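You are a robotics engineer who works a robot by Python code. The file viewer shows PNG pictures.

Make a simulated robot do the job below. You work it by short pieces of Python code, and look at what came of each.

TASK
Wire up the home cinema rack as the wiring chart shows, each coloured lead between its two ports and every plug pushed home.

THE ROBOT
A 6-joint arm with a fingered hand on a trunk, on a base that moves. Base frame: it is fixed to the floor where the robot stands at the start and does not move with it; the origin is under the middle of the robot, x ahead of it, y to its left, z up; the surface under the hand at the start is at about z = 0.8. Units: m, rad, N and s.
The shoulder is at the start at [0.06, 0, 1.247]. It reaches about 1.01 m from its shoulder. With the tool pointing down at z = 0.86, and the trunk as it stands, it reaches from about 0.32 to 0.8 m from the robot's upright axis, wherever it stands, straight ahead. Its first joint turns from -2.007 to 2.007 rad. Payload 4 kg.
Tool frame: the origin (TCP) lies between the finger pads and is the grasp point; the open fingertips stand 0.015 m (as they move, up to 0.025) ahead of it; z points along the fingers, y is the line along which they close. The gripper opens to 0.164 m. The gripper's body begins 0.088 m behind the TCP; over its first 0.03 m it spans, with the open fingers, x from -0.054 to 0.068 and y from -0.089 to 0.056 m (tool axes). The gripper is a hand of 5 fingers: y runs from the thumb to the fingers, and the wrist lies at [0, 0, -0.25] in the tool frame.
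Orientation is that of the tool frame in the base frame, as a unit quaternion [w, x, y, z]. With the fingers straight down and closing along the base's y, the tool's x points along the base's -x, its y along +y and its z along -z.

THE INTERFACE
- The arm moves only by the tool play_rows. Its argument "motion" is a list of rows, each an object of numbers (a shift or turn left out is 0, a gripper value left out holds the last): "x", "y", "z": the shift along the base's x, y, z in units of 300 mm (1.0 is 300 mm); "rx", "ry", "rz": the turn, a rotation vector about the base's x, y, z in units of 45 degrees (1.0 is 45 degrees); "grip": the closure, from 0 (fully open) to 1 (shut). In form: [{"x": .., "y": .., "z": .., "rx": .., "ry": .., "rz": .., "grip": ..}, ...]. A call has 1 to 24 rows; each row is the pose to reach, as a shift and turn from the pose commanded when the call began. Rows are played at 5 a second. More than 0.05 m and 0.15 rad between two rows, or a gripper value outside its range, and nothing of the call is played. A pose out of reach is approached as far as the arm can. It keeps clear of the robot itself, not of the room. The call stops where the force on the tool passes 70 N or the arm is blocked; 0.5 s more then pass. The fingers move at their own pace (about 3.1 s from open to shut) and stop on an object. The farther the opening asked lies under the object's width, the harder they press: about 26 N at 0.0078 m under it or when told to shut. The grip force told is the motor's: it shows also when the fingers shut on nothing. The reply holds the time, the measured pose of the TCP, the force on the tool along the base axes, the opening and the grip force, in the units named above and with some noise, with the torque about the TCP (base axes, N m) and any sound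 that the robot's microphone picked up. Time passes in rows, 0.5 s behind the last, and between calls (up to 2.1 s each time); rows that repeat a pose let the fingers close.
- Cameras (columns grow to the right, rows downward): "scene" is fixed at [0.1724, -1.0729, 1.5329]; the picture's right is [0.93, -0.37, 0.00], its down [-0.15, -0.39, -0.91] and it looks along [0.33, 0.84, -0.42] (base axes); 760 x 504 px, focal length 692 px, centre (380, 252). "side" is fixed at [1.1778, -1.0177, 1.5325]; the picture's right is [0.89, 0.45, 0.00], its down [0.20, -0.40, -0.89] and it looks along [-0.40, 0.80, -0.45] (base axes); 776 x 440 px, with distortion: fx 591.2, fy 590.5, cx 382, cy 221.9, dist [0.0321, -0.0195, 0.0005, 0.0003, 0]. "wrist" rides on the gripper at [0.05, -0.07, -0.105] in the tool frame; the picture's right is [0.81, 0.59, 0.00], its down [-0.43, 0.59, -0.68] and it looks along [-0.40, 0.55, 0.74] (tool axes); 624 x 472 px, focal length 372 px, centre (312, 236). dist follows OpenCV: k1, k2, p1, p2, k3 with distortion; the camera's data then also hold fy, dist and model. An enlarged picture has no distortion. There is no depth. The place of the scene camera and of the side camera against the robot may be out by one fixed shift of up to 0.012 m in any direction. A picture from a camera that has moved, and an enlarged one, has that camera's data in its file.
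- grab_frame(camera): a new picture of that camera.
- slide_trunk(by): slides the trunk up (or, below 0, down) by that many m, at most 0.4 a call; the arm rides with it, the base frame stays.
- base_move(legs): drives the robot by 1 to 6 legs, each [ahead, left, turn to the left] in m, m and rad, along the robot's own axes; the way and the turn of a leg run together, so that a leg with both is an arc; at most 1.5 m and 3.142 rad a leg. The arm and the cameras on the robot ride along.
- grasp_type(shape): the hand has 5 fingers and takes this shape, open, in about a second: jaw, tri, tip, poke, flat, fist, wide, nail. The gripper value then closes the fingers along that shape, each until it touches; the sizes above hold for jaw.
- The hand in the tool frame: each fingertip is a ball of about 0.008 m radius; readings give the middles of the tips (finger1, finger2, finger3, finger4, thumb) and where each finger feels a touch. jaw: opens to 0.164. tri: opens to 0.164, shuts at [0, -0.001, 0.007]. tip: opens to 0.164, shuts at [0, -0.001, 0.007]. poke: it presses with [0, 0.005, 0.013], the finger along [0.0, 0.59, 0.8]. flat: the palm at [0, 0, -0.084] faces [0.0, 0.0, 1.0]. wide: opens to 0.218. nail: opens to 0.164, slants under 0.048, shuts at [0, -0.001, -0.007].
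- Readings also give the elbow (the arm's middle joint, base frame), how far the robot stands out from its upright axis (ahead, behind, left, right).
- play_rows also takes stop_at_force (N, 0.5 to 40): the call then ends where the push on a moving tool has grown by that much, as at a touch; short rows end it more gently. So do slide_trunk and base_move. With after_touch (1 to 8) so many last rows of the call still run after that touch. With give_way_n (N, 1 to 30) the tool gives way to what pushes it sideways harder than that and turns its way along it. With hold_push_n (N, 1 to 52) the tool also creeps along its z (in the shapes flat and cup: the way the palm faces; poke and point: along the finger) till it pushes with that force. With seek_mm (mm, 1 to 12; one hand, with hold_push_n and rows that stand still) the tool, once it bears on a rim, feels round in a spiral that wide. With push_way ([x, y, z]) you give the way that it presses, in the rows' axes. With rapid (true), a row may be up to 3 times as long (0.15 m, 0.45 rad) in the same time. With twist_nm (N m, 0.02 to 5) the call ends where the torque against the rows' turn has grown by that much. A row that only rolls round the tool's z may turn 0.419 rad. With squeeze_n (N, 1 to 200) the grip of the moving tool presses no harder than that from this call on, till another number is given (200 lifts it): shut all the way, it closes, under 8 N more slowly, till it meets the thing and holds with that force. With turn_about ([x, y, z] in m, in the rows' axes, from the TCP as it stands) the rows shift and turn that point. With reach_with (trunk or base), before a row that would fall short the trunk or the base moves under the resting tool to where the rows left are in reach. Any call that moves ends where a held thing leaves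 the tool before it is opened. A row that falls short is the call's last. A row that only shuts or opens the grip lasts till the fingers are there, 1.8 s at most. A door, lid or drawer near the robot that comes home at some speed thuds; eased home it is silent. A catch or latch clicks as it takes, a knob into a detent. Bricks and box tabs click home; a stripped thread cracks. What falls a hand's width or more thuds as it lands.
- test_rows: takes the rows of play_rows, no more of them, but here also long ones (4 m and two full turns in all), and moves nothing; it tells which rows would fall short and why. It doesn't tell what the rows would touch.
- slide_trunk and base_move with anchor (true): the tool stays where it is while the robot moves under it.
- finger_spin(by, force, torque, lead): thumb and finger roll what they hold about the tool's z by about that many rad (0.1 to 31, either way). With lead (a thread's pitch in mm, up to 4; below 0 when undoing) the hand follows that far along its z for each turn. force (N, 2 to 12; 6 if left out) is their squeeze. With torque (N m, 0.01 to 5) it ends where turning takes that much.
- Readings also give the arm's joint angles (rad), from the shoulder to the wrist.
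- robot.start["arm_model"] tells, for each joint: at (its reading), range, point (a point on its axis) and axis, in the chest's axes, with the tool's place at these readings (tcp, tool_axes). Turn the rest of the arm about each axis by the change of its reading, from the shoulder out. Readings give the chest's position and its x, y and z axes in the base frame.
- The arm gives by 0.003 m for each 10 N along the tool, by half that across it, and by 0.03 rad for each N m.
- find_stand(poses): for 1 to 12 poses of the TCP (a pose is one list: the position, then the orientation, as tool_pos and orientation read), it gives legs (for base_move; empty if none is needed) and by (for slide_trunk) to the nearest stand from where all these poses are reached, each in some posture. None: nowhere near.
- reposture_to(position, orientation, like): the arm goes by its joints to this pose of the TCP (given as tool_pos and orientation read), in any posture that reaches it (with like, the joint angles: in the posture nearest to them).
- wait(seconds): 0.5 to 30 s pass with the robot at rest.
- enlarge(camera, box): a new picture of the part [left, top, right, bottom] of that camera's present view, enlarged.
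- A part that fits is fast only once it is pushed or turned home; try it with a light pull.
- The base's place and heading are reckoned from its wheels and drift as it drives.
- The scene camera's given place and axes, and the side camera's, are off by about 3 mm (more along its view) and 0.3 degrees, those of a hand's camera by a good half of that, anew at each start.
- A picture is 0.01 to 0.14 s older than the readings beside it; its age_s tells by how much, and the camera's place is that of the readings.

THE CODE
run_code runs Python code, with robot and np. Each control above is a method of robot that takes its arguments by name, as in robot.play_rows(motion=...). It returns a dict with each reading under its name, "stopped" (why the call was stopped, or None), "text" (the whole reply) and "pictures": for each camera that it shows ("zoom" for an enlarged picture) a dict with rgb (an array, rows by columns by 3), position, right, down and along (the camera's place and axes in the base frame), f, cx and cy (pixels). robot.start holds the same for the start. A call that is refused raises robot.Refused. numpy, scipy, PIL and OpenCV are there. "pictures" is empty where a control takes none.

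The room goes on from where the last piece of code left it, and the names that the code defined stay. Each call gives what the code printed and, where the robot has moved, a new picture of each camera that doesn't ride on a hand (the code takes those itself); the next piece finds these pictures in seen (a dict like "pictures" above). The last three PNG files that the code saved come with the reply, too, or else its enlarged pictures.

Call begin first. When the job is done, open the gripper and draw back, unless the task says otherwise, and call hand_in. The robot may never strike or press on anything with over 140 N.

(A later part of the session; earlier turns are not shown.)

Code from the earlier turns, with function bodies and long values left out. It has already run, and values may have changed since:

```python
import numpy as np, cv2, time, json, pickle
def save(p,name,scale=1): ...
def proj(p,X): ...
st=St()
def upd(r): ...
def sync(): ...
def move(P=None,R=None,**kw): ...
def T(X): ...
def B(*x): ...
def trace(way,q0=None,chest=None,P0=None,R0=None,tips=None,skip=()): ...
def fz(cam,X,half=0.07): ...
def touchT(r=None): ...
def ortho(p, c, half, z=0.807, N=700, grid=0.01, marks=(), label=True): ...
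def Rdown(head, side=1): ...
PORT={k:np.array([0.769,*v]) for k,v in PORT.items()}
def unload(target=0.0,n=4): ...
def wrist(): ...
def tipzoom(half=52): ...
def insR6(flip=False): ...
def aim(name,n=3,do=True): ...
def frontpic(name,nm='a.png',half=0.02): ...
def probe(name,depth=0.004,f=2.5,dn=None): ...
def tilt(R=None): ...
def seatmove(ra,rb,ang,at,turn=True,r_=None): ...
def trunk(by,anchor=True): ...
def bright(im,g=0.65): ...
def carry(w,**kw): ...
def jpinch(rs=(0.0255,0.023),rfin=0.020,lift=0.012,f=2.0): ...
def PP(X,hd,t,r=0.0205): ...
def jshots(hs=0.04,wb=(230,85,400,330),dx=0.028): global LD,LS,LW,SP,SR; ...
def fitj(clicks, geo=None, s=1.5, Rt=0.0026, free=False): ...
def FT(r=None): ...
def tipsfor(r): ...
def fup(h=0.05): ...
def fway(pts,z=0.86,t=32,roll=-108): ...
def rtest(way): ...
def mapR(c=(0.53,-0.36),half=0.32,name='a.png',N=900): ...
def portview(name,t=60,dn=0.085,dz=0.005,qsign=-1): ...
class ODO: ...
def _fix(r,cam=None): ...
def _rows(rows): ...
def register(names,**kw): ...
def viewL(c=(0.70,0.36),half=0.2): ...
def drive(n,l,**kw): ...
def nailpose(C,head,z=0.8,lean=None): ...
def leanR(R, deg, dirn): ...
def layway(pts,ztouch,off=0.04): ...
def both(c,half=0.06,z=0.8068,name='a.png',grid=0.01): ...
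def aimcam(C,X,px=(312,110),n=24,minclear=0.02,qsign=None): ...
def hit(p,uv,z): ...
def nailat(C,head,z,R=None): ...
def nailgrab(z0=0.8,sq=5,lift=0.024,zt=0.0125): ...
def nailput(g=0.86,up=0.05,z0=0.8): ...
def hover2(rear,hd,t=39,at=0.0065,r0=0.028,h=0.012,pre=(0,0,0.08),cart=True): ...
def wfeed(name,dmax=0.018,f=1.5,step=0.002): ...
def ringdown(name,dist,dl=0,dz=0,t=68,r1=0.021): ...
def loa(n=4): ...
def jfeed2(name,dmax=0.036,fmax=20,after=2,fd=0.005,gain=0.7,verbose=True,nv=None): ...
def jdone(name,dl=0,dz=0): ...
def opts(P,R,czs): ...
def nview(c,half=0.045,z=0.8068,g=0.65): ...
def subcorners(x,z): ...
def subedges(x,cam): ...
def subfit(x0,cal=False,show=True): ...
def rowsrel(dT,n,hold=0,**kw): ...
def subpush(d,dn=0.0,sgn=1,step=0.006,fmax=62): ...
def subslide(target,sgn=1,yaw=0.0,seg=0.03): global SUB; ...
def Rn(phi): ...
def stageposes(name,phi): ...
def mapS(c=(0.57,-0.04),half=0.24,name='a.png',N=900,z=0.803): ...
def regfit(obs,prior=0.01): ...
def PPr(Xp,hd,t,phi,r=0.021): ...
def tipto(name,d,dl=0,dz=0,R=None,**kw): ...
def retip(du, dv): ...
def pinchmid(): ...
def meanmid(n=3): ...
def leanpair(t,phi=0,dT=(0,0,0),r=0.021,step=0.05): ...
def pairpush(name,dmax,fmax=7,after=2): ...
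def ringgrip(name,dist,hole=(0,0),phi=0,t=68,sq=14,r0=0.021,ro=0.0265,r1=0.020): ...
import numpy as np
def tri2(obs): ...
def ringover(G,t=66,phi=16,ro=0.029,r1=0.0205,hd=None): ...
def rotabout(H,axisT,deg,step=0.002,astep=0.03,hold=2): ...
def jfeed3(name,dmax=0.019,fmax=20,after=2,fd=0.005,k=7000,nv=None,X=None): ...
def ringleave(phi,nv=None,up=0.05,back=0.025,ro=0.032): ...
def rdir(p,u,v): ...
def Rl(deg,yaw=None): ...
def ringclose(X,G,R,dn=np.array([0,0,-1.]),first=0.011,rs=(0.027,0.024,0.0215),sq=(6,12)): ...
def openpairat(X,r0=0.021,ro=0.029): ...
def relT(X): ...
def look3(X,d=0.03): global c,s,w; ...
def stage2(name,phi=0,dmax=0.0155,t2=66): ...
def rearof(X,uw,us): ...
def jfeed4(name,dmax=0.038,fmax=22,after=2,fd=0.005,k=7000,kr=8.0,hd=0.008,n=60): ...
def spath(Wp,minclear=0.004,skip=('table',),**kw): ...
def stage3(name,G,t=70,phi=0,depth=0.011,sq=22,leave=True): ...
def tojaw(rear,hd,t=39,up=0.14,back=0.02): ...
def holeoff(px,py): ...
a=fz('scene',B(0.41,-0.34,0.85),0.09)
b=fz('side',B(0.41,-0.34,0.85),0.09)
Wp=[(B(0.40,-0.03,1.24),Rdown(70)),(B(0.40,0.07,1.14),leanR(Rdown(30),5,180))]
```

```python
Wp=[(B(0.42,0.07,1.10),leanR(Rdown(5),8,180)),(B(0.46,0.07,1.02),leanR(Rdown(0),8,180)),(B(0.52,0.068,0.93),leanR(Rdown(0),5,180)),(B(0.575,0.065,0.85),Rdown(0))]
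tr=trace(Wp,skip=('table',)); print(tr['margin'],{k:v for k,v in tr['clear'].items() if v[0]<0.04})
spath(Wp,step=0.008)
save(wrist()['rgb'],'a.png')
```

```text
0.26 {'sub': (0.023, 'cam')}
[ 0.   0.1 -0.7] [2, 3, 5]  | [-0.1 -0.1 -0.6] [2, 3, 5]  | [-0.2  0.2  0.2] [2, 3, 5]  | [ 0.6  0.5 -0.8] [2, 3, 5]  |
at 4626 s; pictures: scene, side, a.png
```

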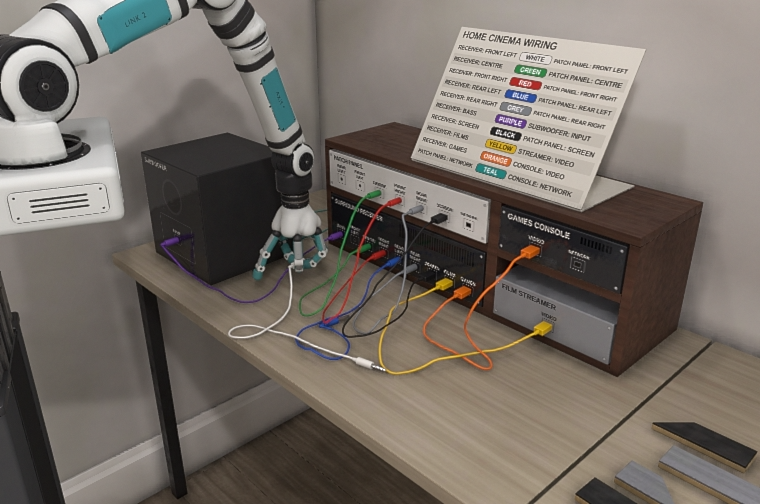

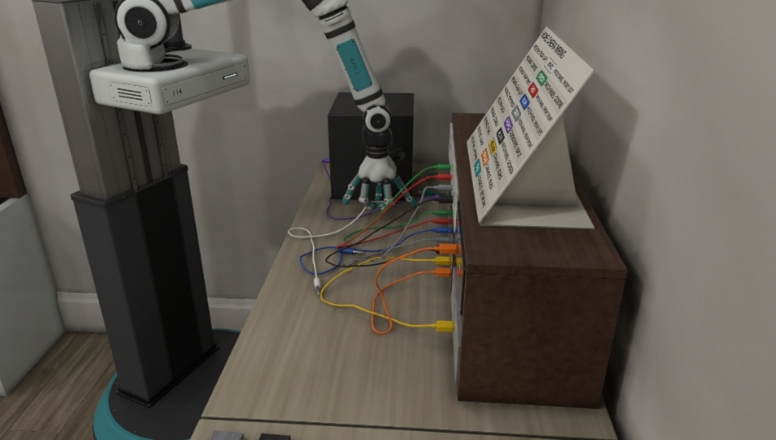

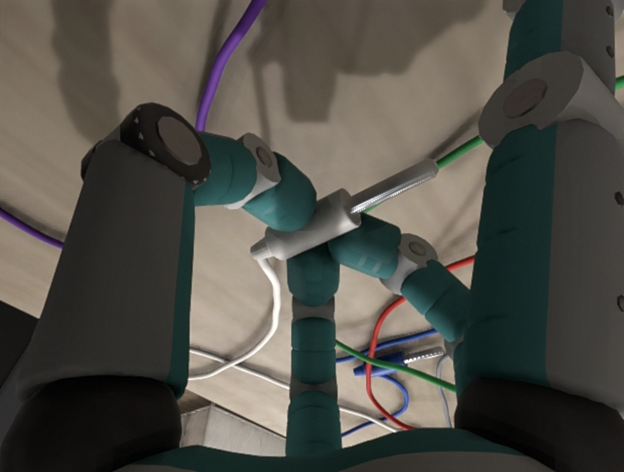

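```python
spath([(B(0.598,0.068,0.835),Rdown(0))],step=0.006)
nailput(up=0.06)
mapS((0.52,-0.02),0.2,'a.png'); w=wrist(); save(bright(ortho(w,(0.59,0.068),0.06,z=0.8068,N=700,grid=0.01),0.65),'b.png')
```

```text
[ 0.6  0.3 -0.1] [2, 3, 5]  | 
down [ 0.9 -0.7  1.8] [0.8078 0.8192 0.8182 0.8061 0.8197] [2, 3, 4, 5]
0.0236 [] None
[]
at 4640 s; pictures: scene, side, a.png, b.png
```

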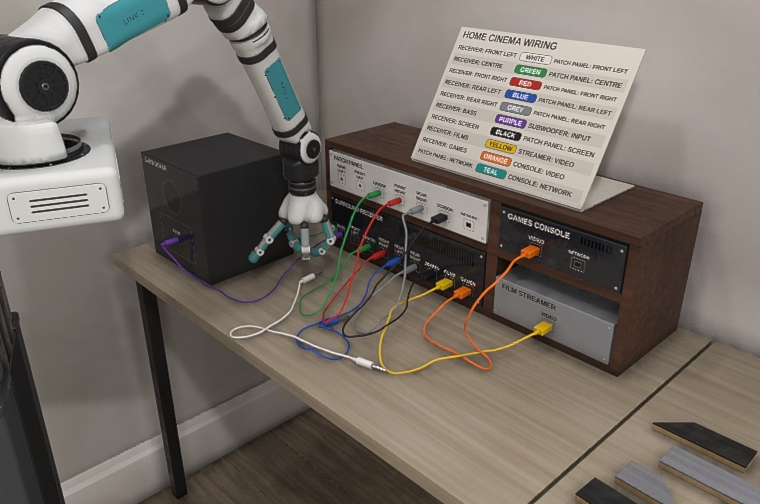

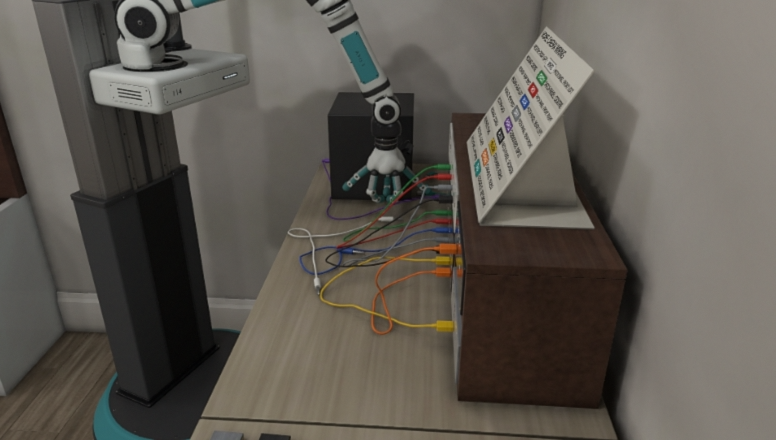

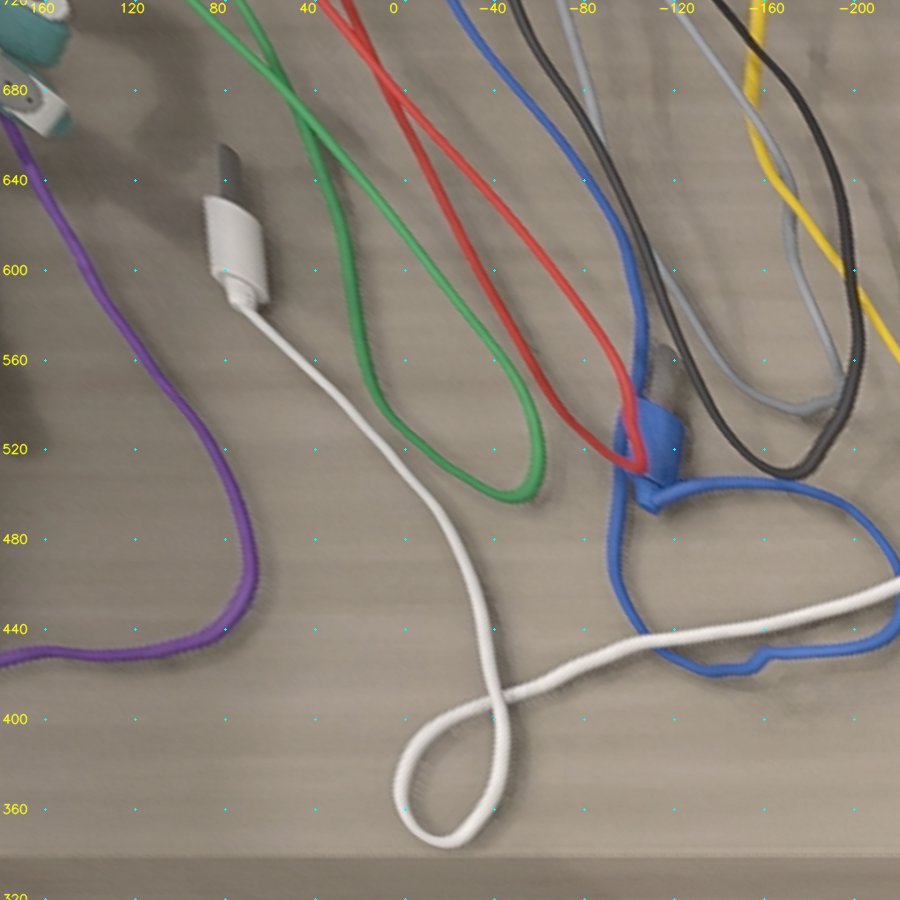

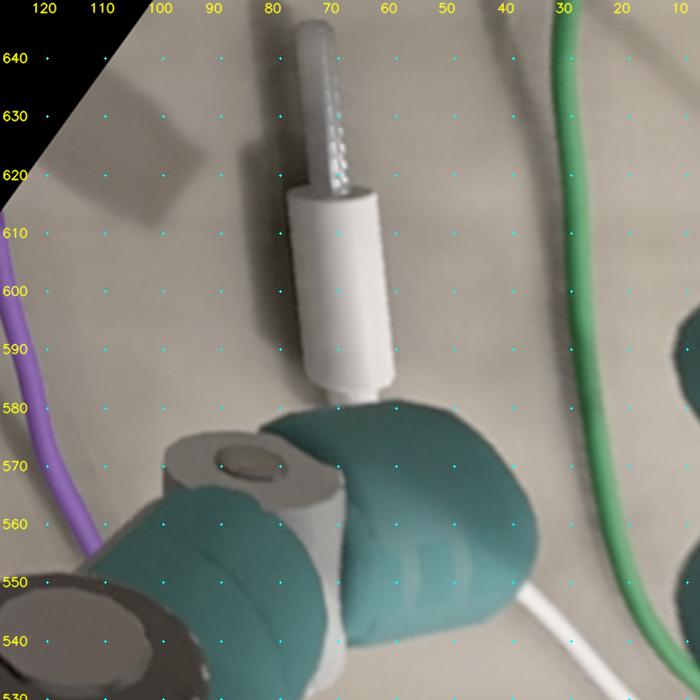

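```python
spath([(B(0.57,0.06,1.0),Rdown(0)),(B(0.55,0.04,1.10),Rdown(0))],step=0.02)
def retry(f,*a,**k):
    for i in range(3):
        try: return f(*a,**k)
        except Exception as e:
            if 'stopped off' in str(e) and abs(st.r['joint angles'][5])<0.15: sync(); print('retry'); continue
            raise
retry(tojaw,(0.585,0.068),5)
```

```text
[-1.5 -0.4 -0.2] []  | [ 0.8  1.2 -0.3] []  | 
[0.593  0.0697 0.8206] [-0.576, 1.189, 0.0, 1.909, 0.115, -0.639, 1.878]
at 4653 s; pictures: scene, side, a.png
```

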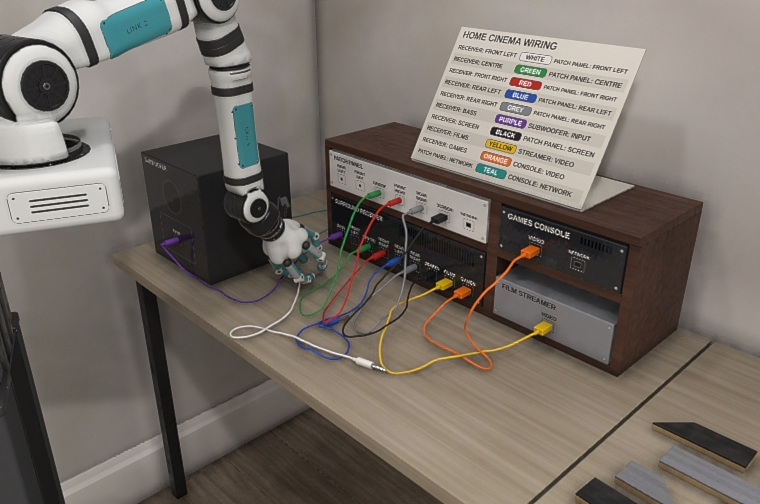

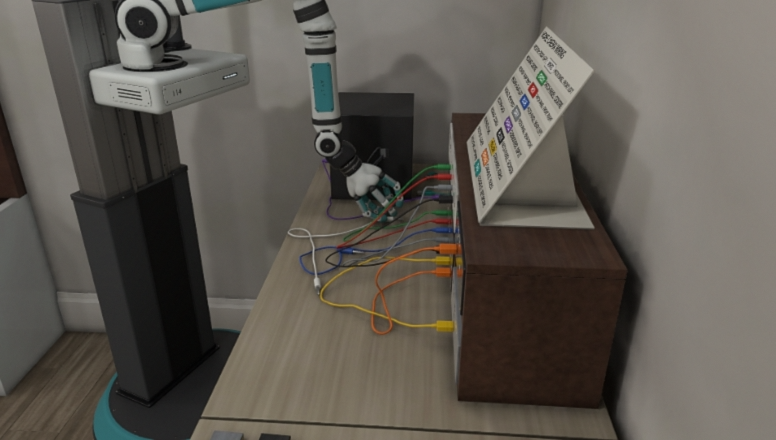

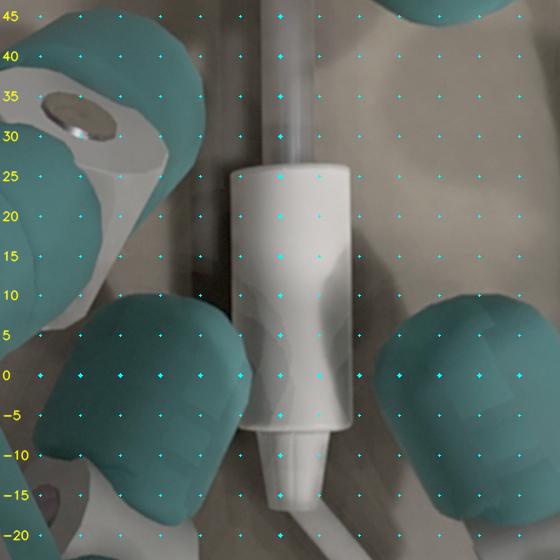

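```python
seatmove(-0.006,-0.0015,0.7,0.0075)
jpinch(rs=(0.0255,),rfin=0.021,lift=0.008)
name='rFL'; X=PORT[name]
carry([PP((0.60,0.075,0.84),3,39,0.021),PP((0.64,0.092,0.85),0,39,0.021),PP(X+[-0.082,0,0.003],0,39,0.021)])
print(touchT(),FT()); jshots(hs=0.045)
```

```text
[-0.4 -0.2  3.2] [0.8077 0.8076] {3: [0.5942, 0.0519, 0.7995], 4: [0.5907, 0.083, 0.7987]}
0.0255 [-0.5  0.1  3.5] [0.8095 0.8092] {3: [0.5945, 0.0534, 0.8004], 4: [0.5911, 0.0823, 0.8007]}
lift {3: [0.5992, 0.0614, 0.8172], 4: [0.5971, 0.0747, 0.8166]} [[19.4, -5.8, 5.7], [12.9, 16.0, 6.3], [-12.2, 17.8, 6.0], [-20.0, -6.7, 6.3], [-0.7, -21.5, 6.2]]
{3: [0.6841, 0.0855, 0.8463], 4: [0.6851, 0.0988, 0.8472]} [-0.0037 -0.0093 -0.2   ]
at 4671 s; pictures: scene, side, a.png
```

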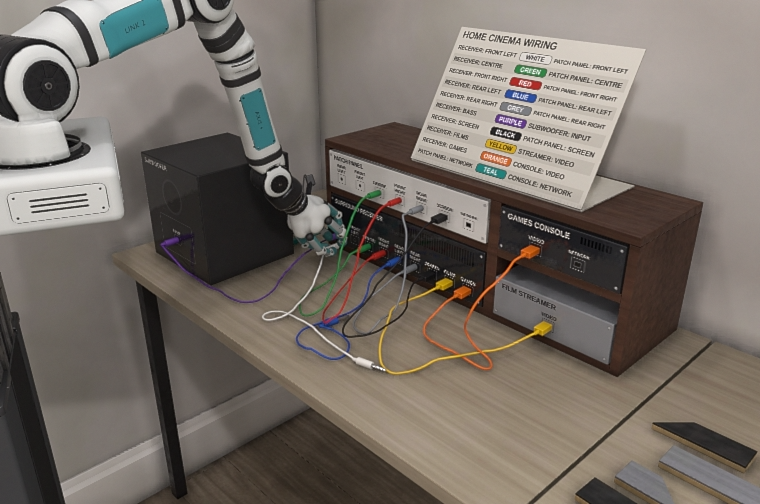

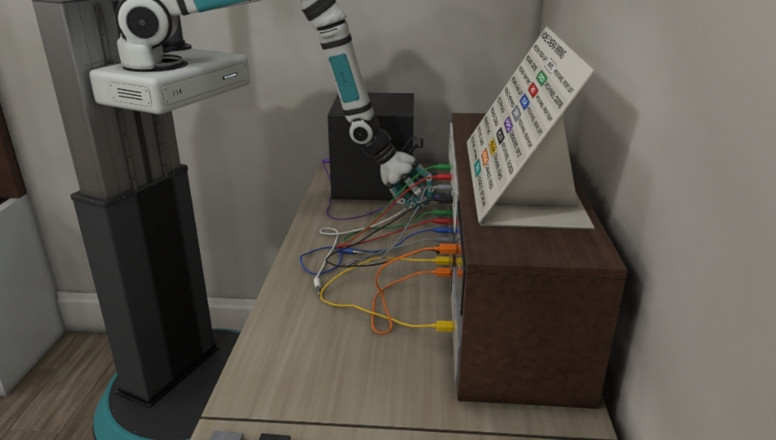

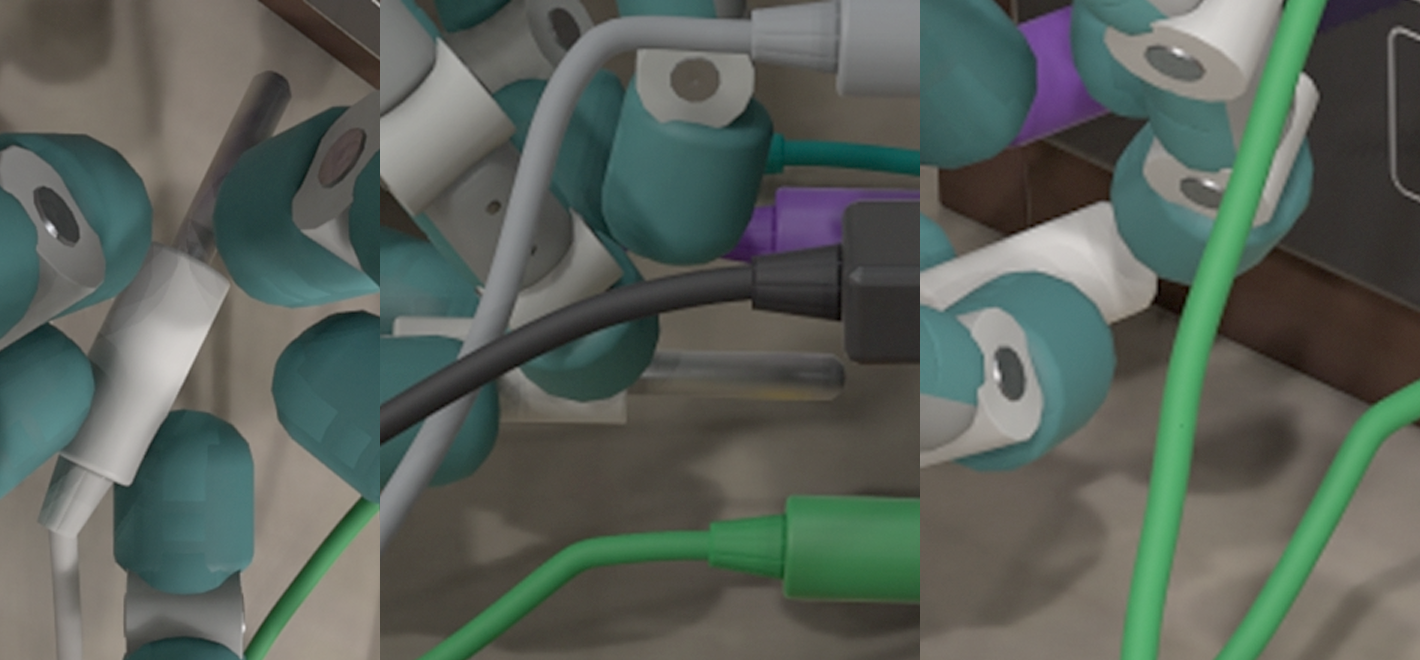

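```python
fitj({'w':{'T':(274,77),'f':(190,266),'r':(95,467),'e':(58,528)},'d':{'T':(845,378),'a':(660,374),'a2':(500,370)},'s':{'a':(1128,252)}})
Rins=Rl(-2)@insR6(); print(tilt(Rins)); tipto(name,0.008,R=Rins); m=aim(name,n=2,do=False); frontpic(name)
```

```text
tip T [0.7417 0.0935 0.8448] tool [ 0.0236 -0.0097  0.0447] d [ 0.723  -0.2758  0.6334] yaw,pitch [ 2.2 -0.3] sd [0.38 0.25 0.75] [0.4 0.3]
geo [30.  31.5 11. ] camshift [ 2.2  0.2 -0.3 -1.1] res 3.4 1.11 ins tilt 39.5
tips behind pin tip [28.8 39.2 56.3 55.8 38.7]
41.51159497185582
tip [-6.8  0.2 -0.2] [ 0.2  0.1 -0.4] [3, 4] 
aim dn,dl,dz [[8.1, -2.6, -1.4], [8.2, -2.6, -1.4]] score 0.53 size [28.32 22.29]
at 4673 s; pictures: scene, side, a.png
```

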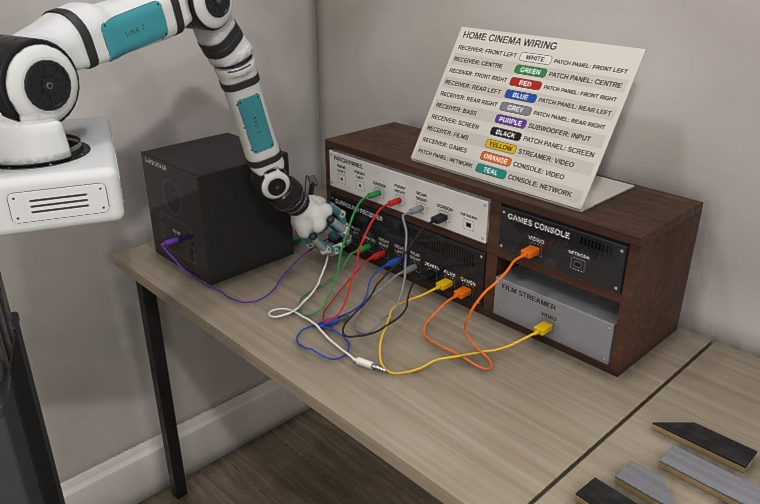

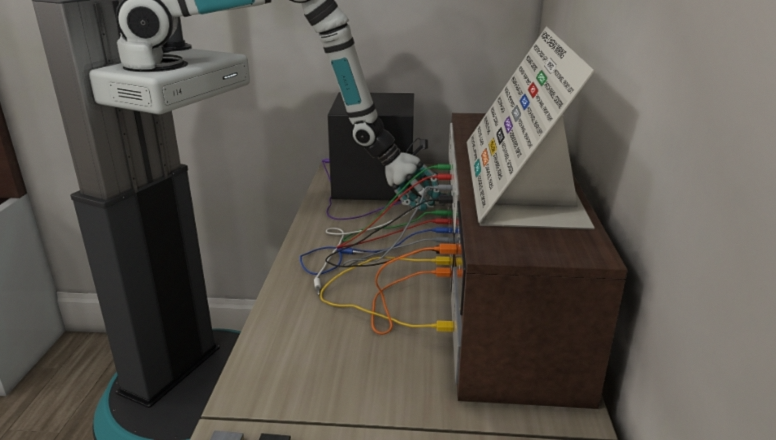

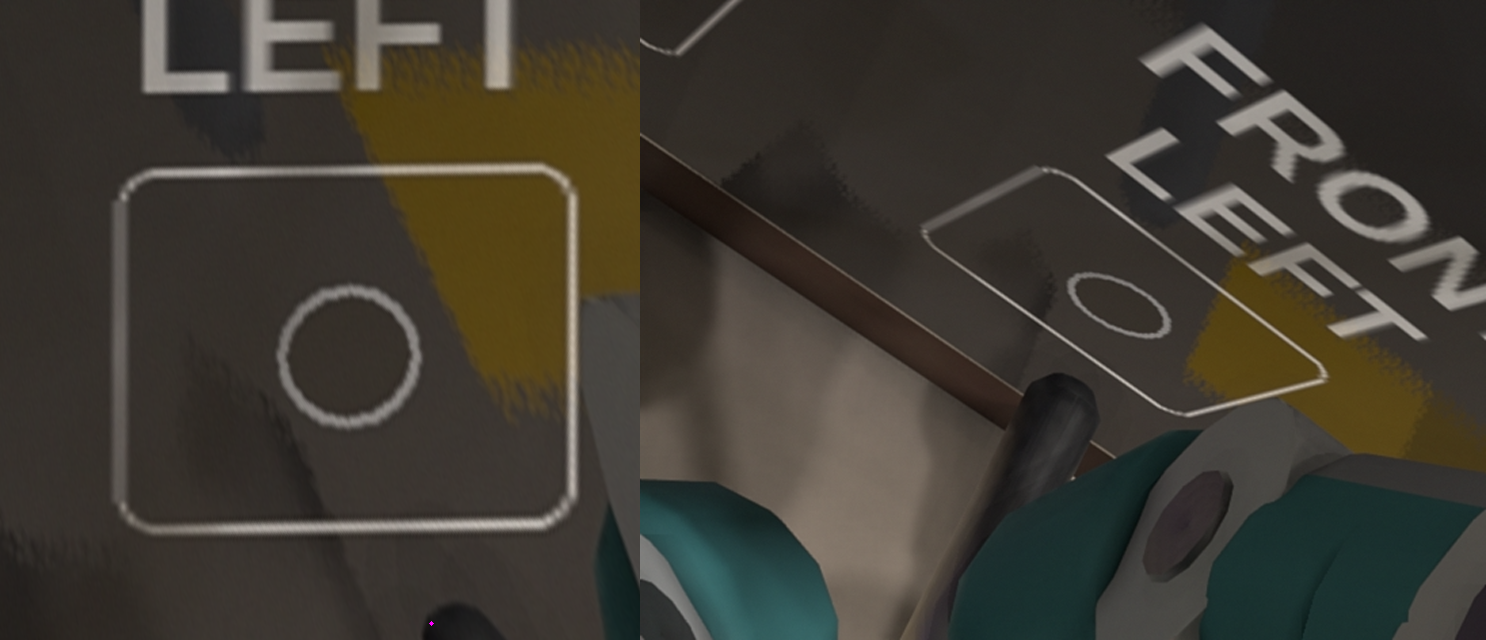

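```python
holeoff(349,356); jshots(hs=0.045)
```

```text
hole off [-2.8 -1.9] dn 8.2
at 4673 s; pictures: a.png
```

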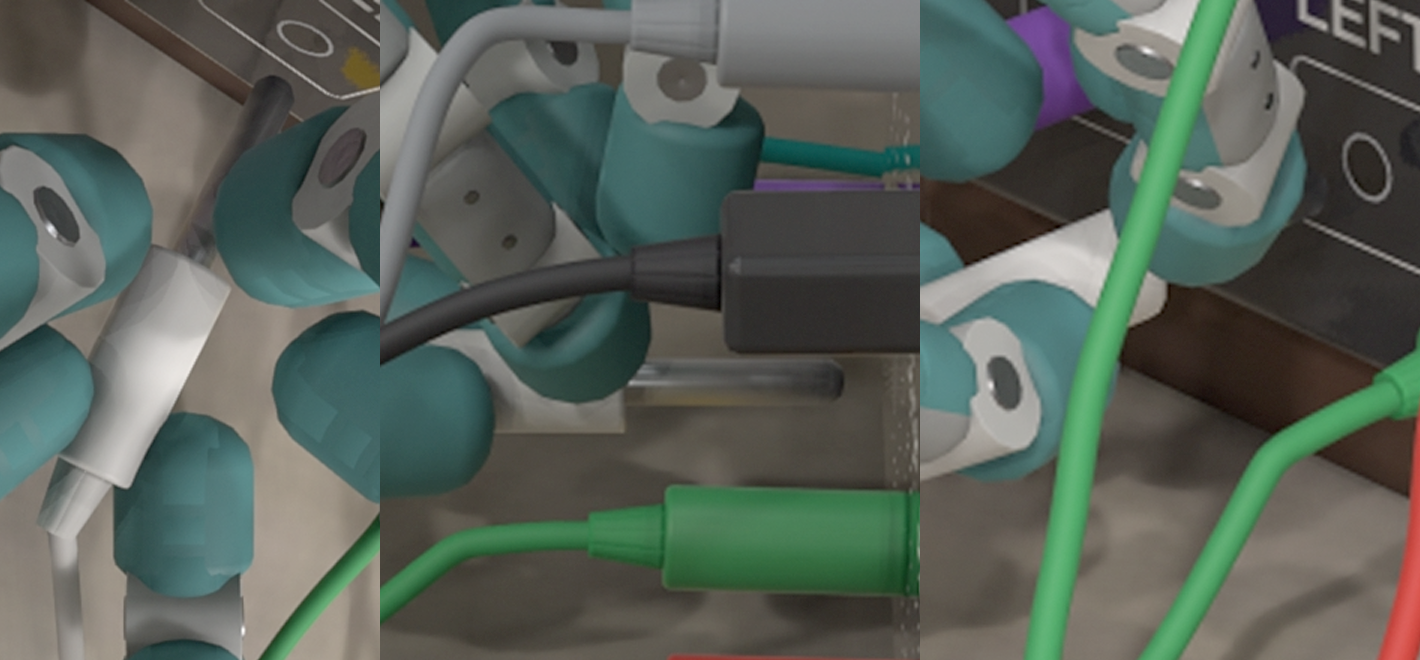

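```python
fitj({'w':{'T':(276,86),'f':(191,269),'r':(94,470),'e':(57,531)},'d':{'T':(843,381),'a':(660,382),'a2':(500,382)},'s':{'a':(1133,258)}})
m=aim(name,n=2,do=False); frontpic(name); o=holeoff(349,356)
```

```text
tip T [0.7579 0.0915 0.8442] tool [ 0.0227 -0.0093  0.0446] d [ 0.7304 -0.2692  0.6278] yaw,pitch [-0.2  2.5] sd [0.43 0.32 0.77] [0.4 0.3]
geo [30.  31.5 11. ] camshift [ 2.3  0.  -0.4 -1.4] res 2.9 1.06 ins tilt 39.0
tips behind pin tip [27.8 38.  57.1 55.  37.9]
aim dn,dl,dz [[8.8, -1.6, -1.2], [8.8, -1.6, -1.2]] score 0.52 size [28.34 22.3 ]
hole off [-1.8 -1.7] dn 8.8
at 4673 s; pictures: scene, side, a.png
```

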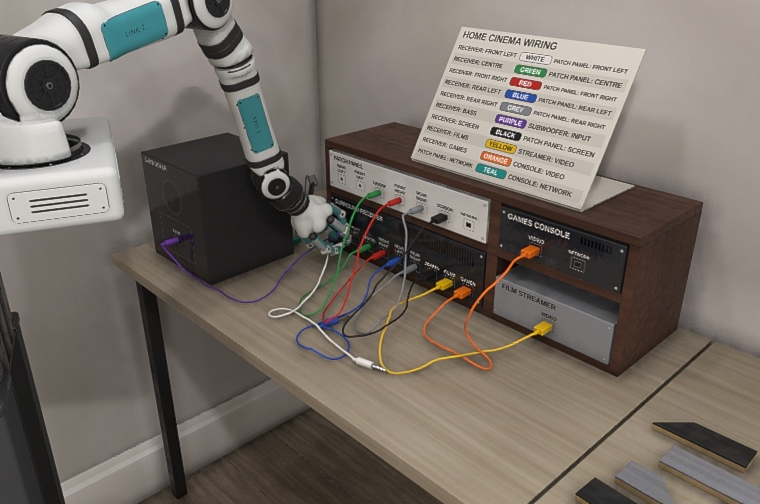

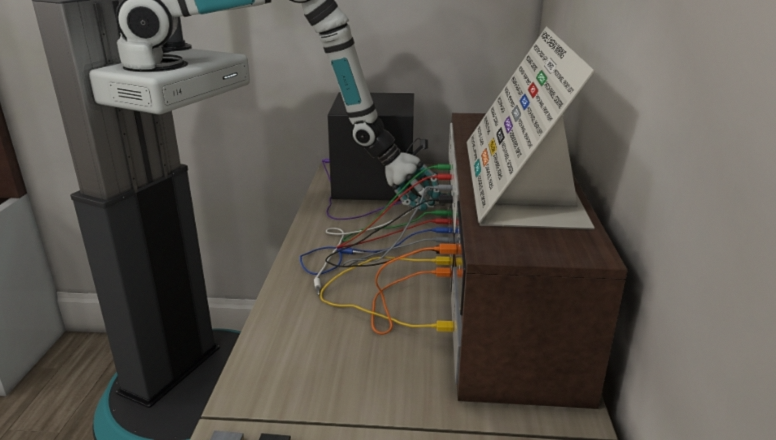

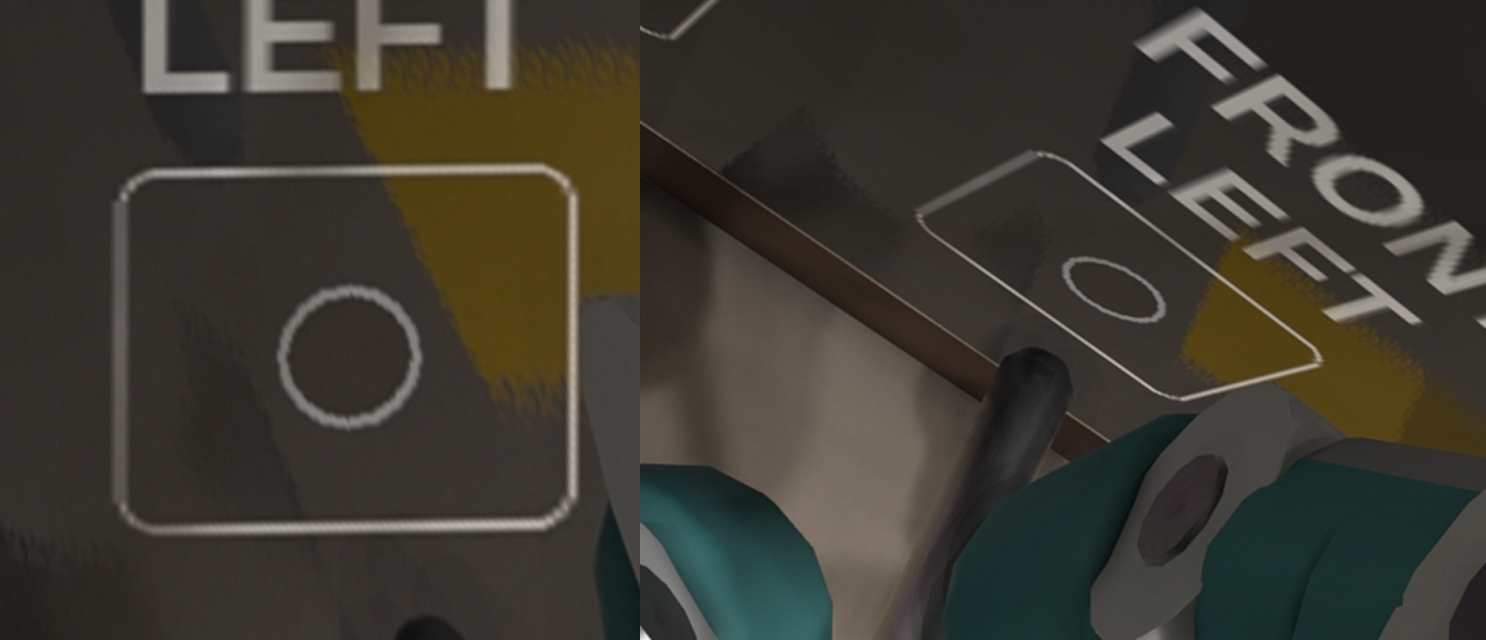

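```python
ims=[]
for i in range(6):
    robot.wait(seconds=0.5); w=tipzoom(40); u=proj(w,w['position']+np.stack([w['right'],w['down'],w['along']],1)@st.tipc)
    im=bright(w['rgb'],0.6).copy(); cv2.circle(im,(int(u[0]),int(u[1])),3,(255,0,255),-1); ims.append(im[:,100:520])
save(np.vstack([np.hstack(ims[:3]),np.hstack(ims[3:])]),'a.png'); upd(robot.wait(seconds=0.5)); print(touchT(),FT())
```

```text
{3: [0.7015, 0.0851, 0.8451], 4: [0.7036, 0.0991, 0.8444]} [-0.2318  0.0937 -0.35  ]
at 4677 s; pictures: scene, side, a.png
```

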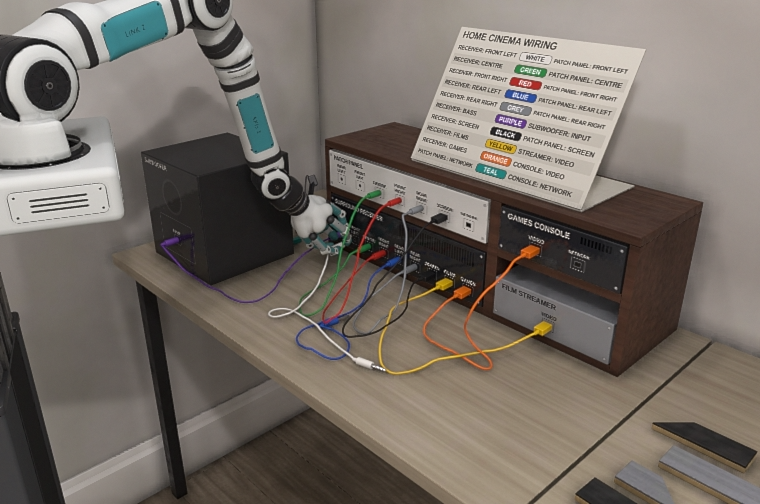

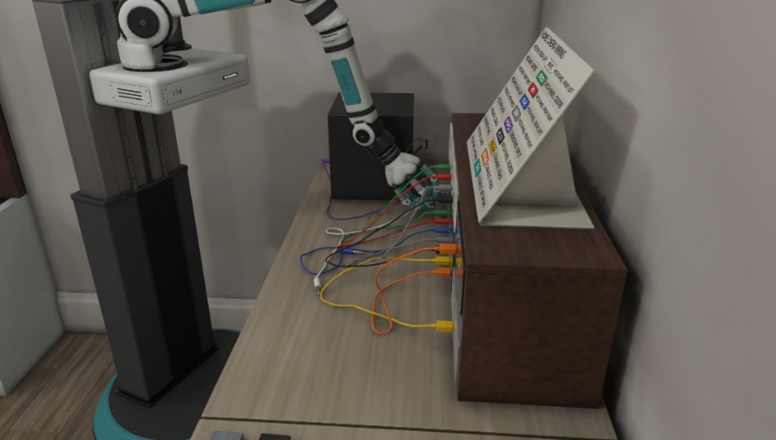

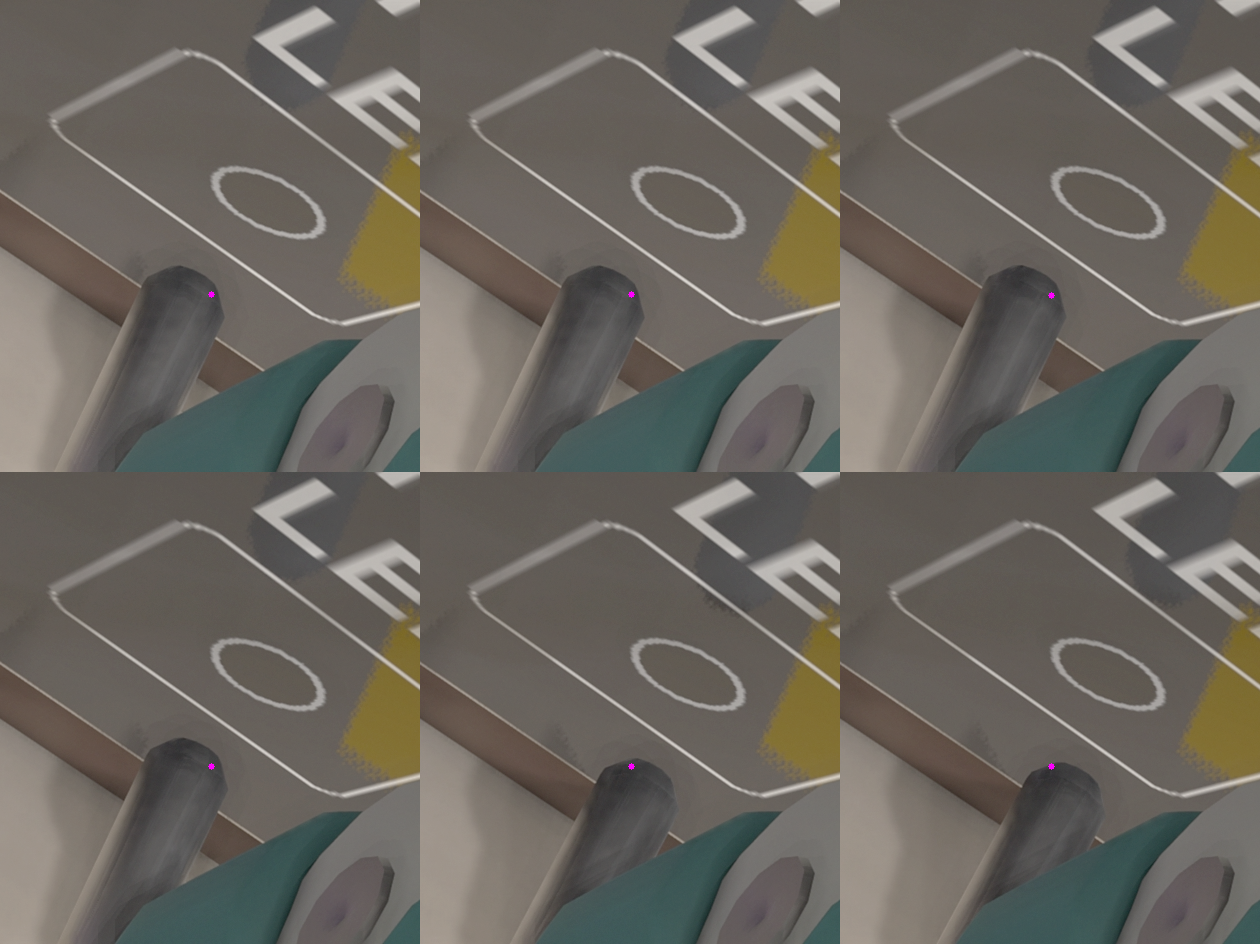

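```python
move(st.P+B(0,-0.0016,-0.0012),hold=2,quiet=True)
ok=probe(name,0.005,f=1.3)
if ok: wfeed(name,0.011)
frontpic(name)
```

```text
-3.0 [-0.2 -0.2 -0.2] [] | -2.0 [ 0.1 -0.  -0.1] [] | -1.0 [-0.3 -0.2 -0.6] [] | -0.0 [ 0.2  0.2 -0.1] [] | 1.0 [ 0.1 -0.3 -0.2] [] | 2.0 [-0.2  0.3  0.1] [] | 3.0 [-0.1 -0.2 -0.1] [] | 4.0 [-0.3 -0.1 -0.1] [] | 5.0 [ 0.3  0.1 -0.4] [] | free
7.5 [-0.2, 0.2, -0.3] [3, 4] | 8.2 [-0.3, 0.0, -0.4] [3, 4] | 8.3 [-1.7, 0.4, 0.9] [3, 4]
at 4688 s; pictures: scene, side, a.png
```

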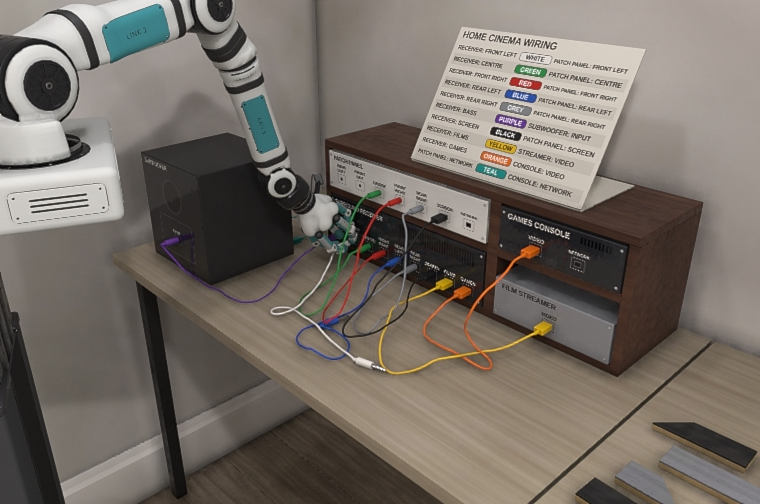

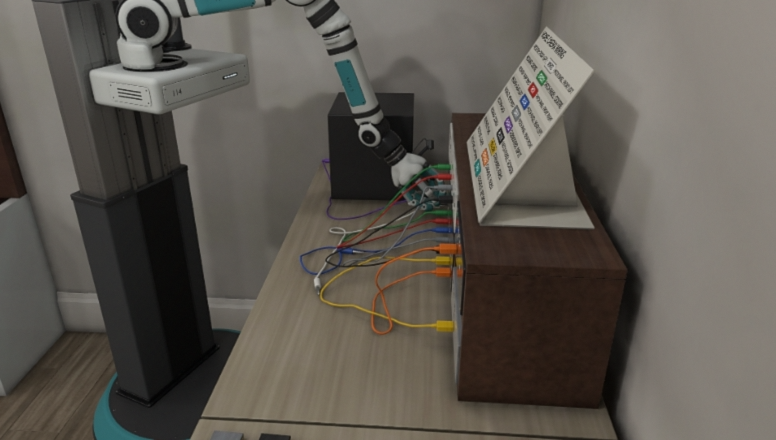

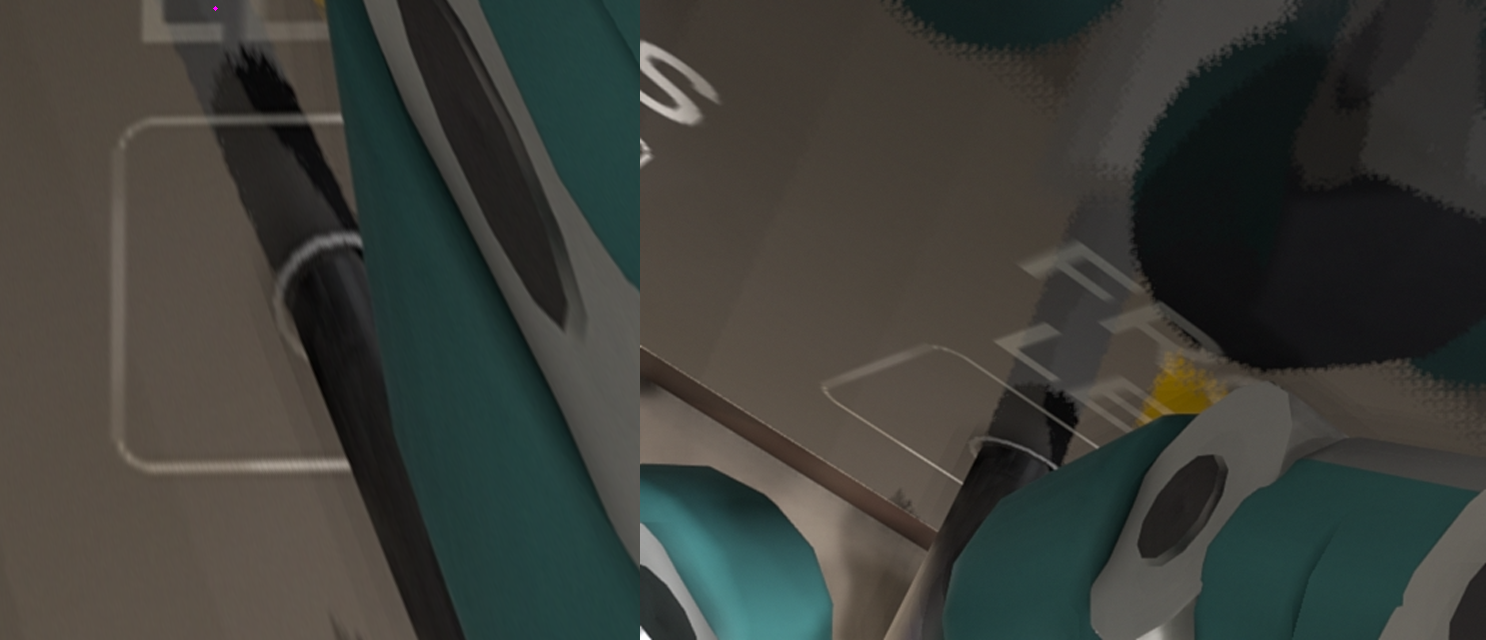

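```python
leanpair(48,0); leanpair(56,0); print(relT(X))
pairpush(name,0.0155,fmax=5); print(relT(X)); print(unload(-1.0).round(1))
leanpair(66,0); print(relT(X)); st.pc=np.mean([touchT()[k] for k in (3,4)],0)-X
look3(X)
```

```text
0.83 {'rack': (0.012, 'knuckle'), 'pl_rBASS': (0.016, 'knuckle'), 'pl_rC': (0.017, 'tip')}
48 [-2.  -1.   0.9] {3: [0.7192, 0.0839, 0.8437], 4: [0.7192, 0.0967, 0.8431]} None
0.63 {'rack': (0.017, 'tip'), 'pl_rBASS': (0.018, 'knuckle'), 'pl_rC': (0.018, 'tip')}
56 [ 0.2 -0.7  0.6] {3: [0.718, 0.0832, 0.8434], 4: [0.7188, 0.0964, 0.8436]} None
{3: [-48.7, -8.4, -1.4], 4: [-47.9, 4.8, -1.2]}
8.1 [-3.2, -0.1, 0.7] [3, 4] | 9.1 [-4.2, -0.1, 0.8] [3, 4] | 11.1 [-5.3, -0.6, 0.6] [3, 4]
{3: [-45.8, -7.6, -2.7], 4: [-46.2, 6.3, -2.4]}
[-0.6 -0.2  0.4]
0.39 {'pl_rBASS': (0.019, 'knuckle'), 'pl_rC': (0.019, 'tip')}
66 [-0.5 -0.5  0. ] {3: [0.7186, 0.0822, 0.8434], 4: [0.7191, 0.096, 0.845]} None
{3: [-48.1, -9.4, -1.4], 4: [-47.6, 4.4, 0.2]}
at 4697 s; pictures: scene, side, a.png, b.png
```

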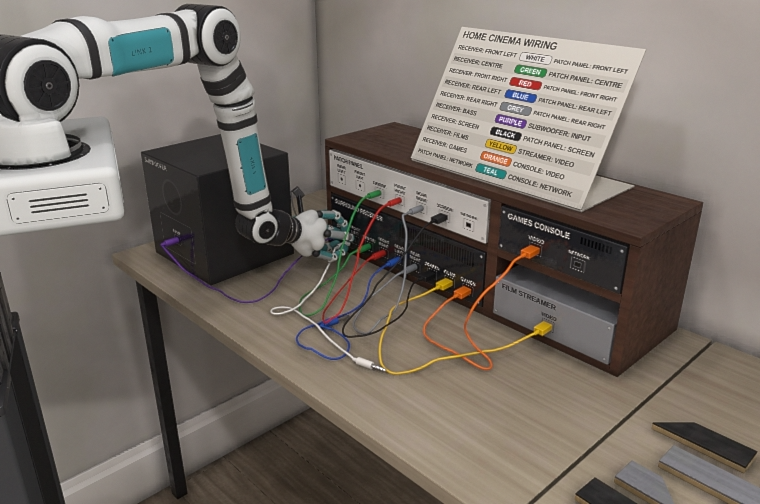

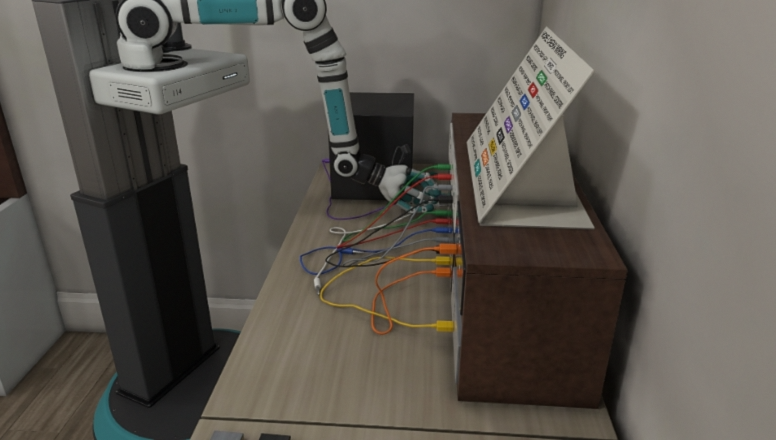

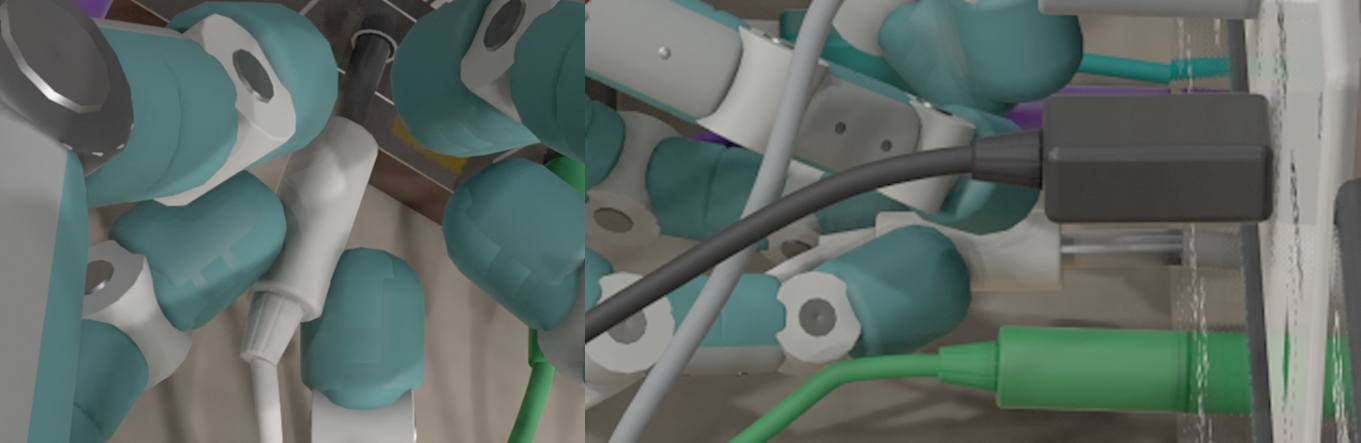

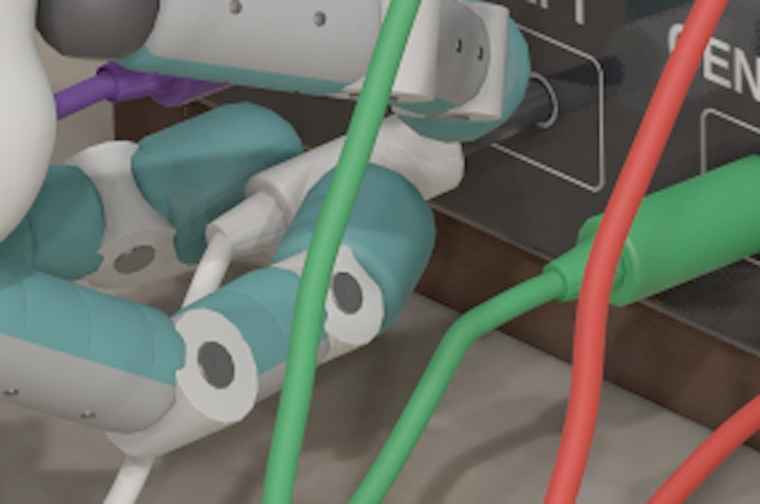

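```python
pairpush(name,0.0155,fmax=5.8); print(relT(X)); print(unload(-2.0).round(1)); print(relT(X))
look3(X)
```

```text
8.6 [-1.6, -0.1, 1.0] [3, 4] | 9.4 [-3.8, -0.2, 0.8] [3, 4] | 9.6 [-5.2, -0.8, 0.6] [3, 4] | 9.9 [-5.8, -0.3, 1.2] [3, 4]
{3: [-46.2, -5.9, -2.6], 4: [-46.7, 6.7, -2.3]}
[-1.4  0.1  0.2]
{3: [-47.2, -7.7, 0.0], 4: [-47.5, 4.8, -0.6]}
at 4704 s; pictures: scene, side, a.png, b.png
```

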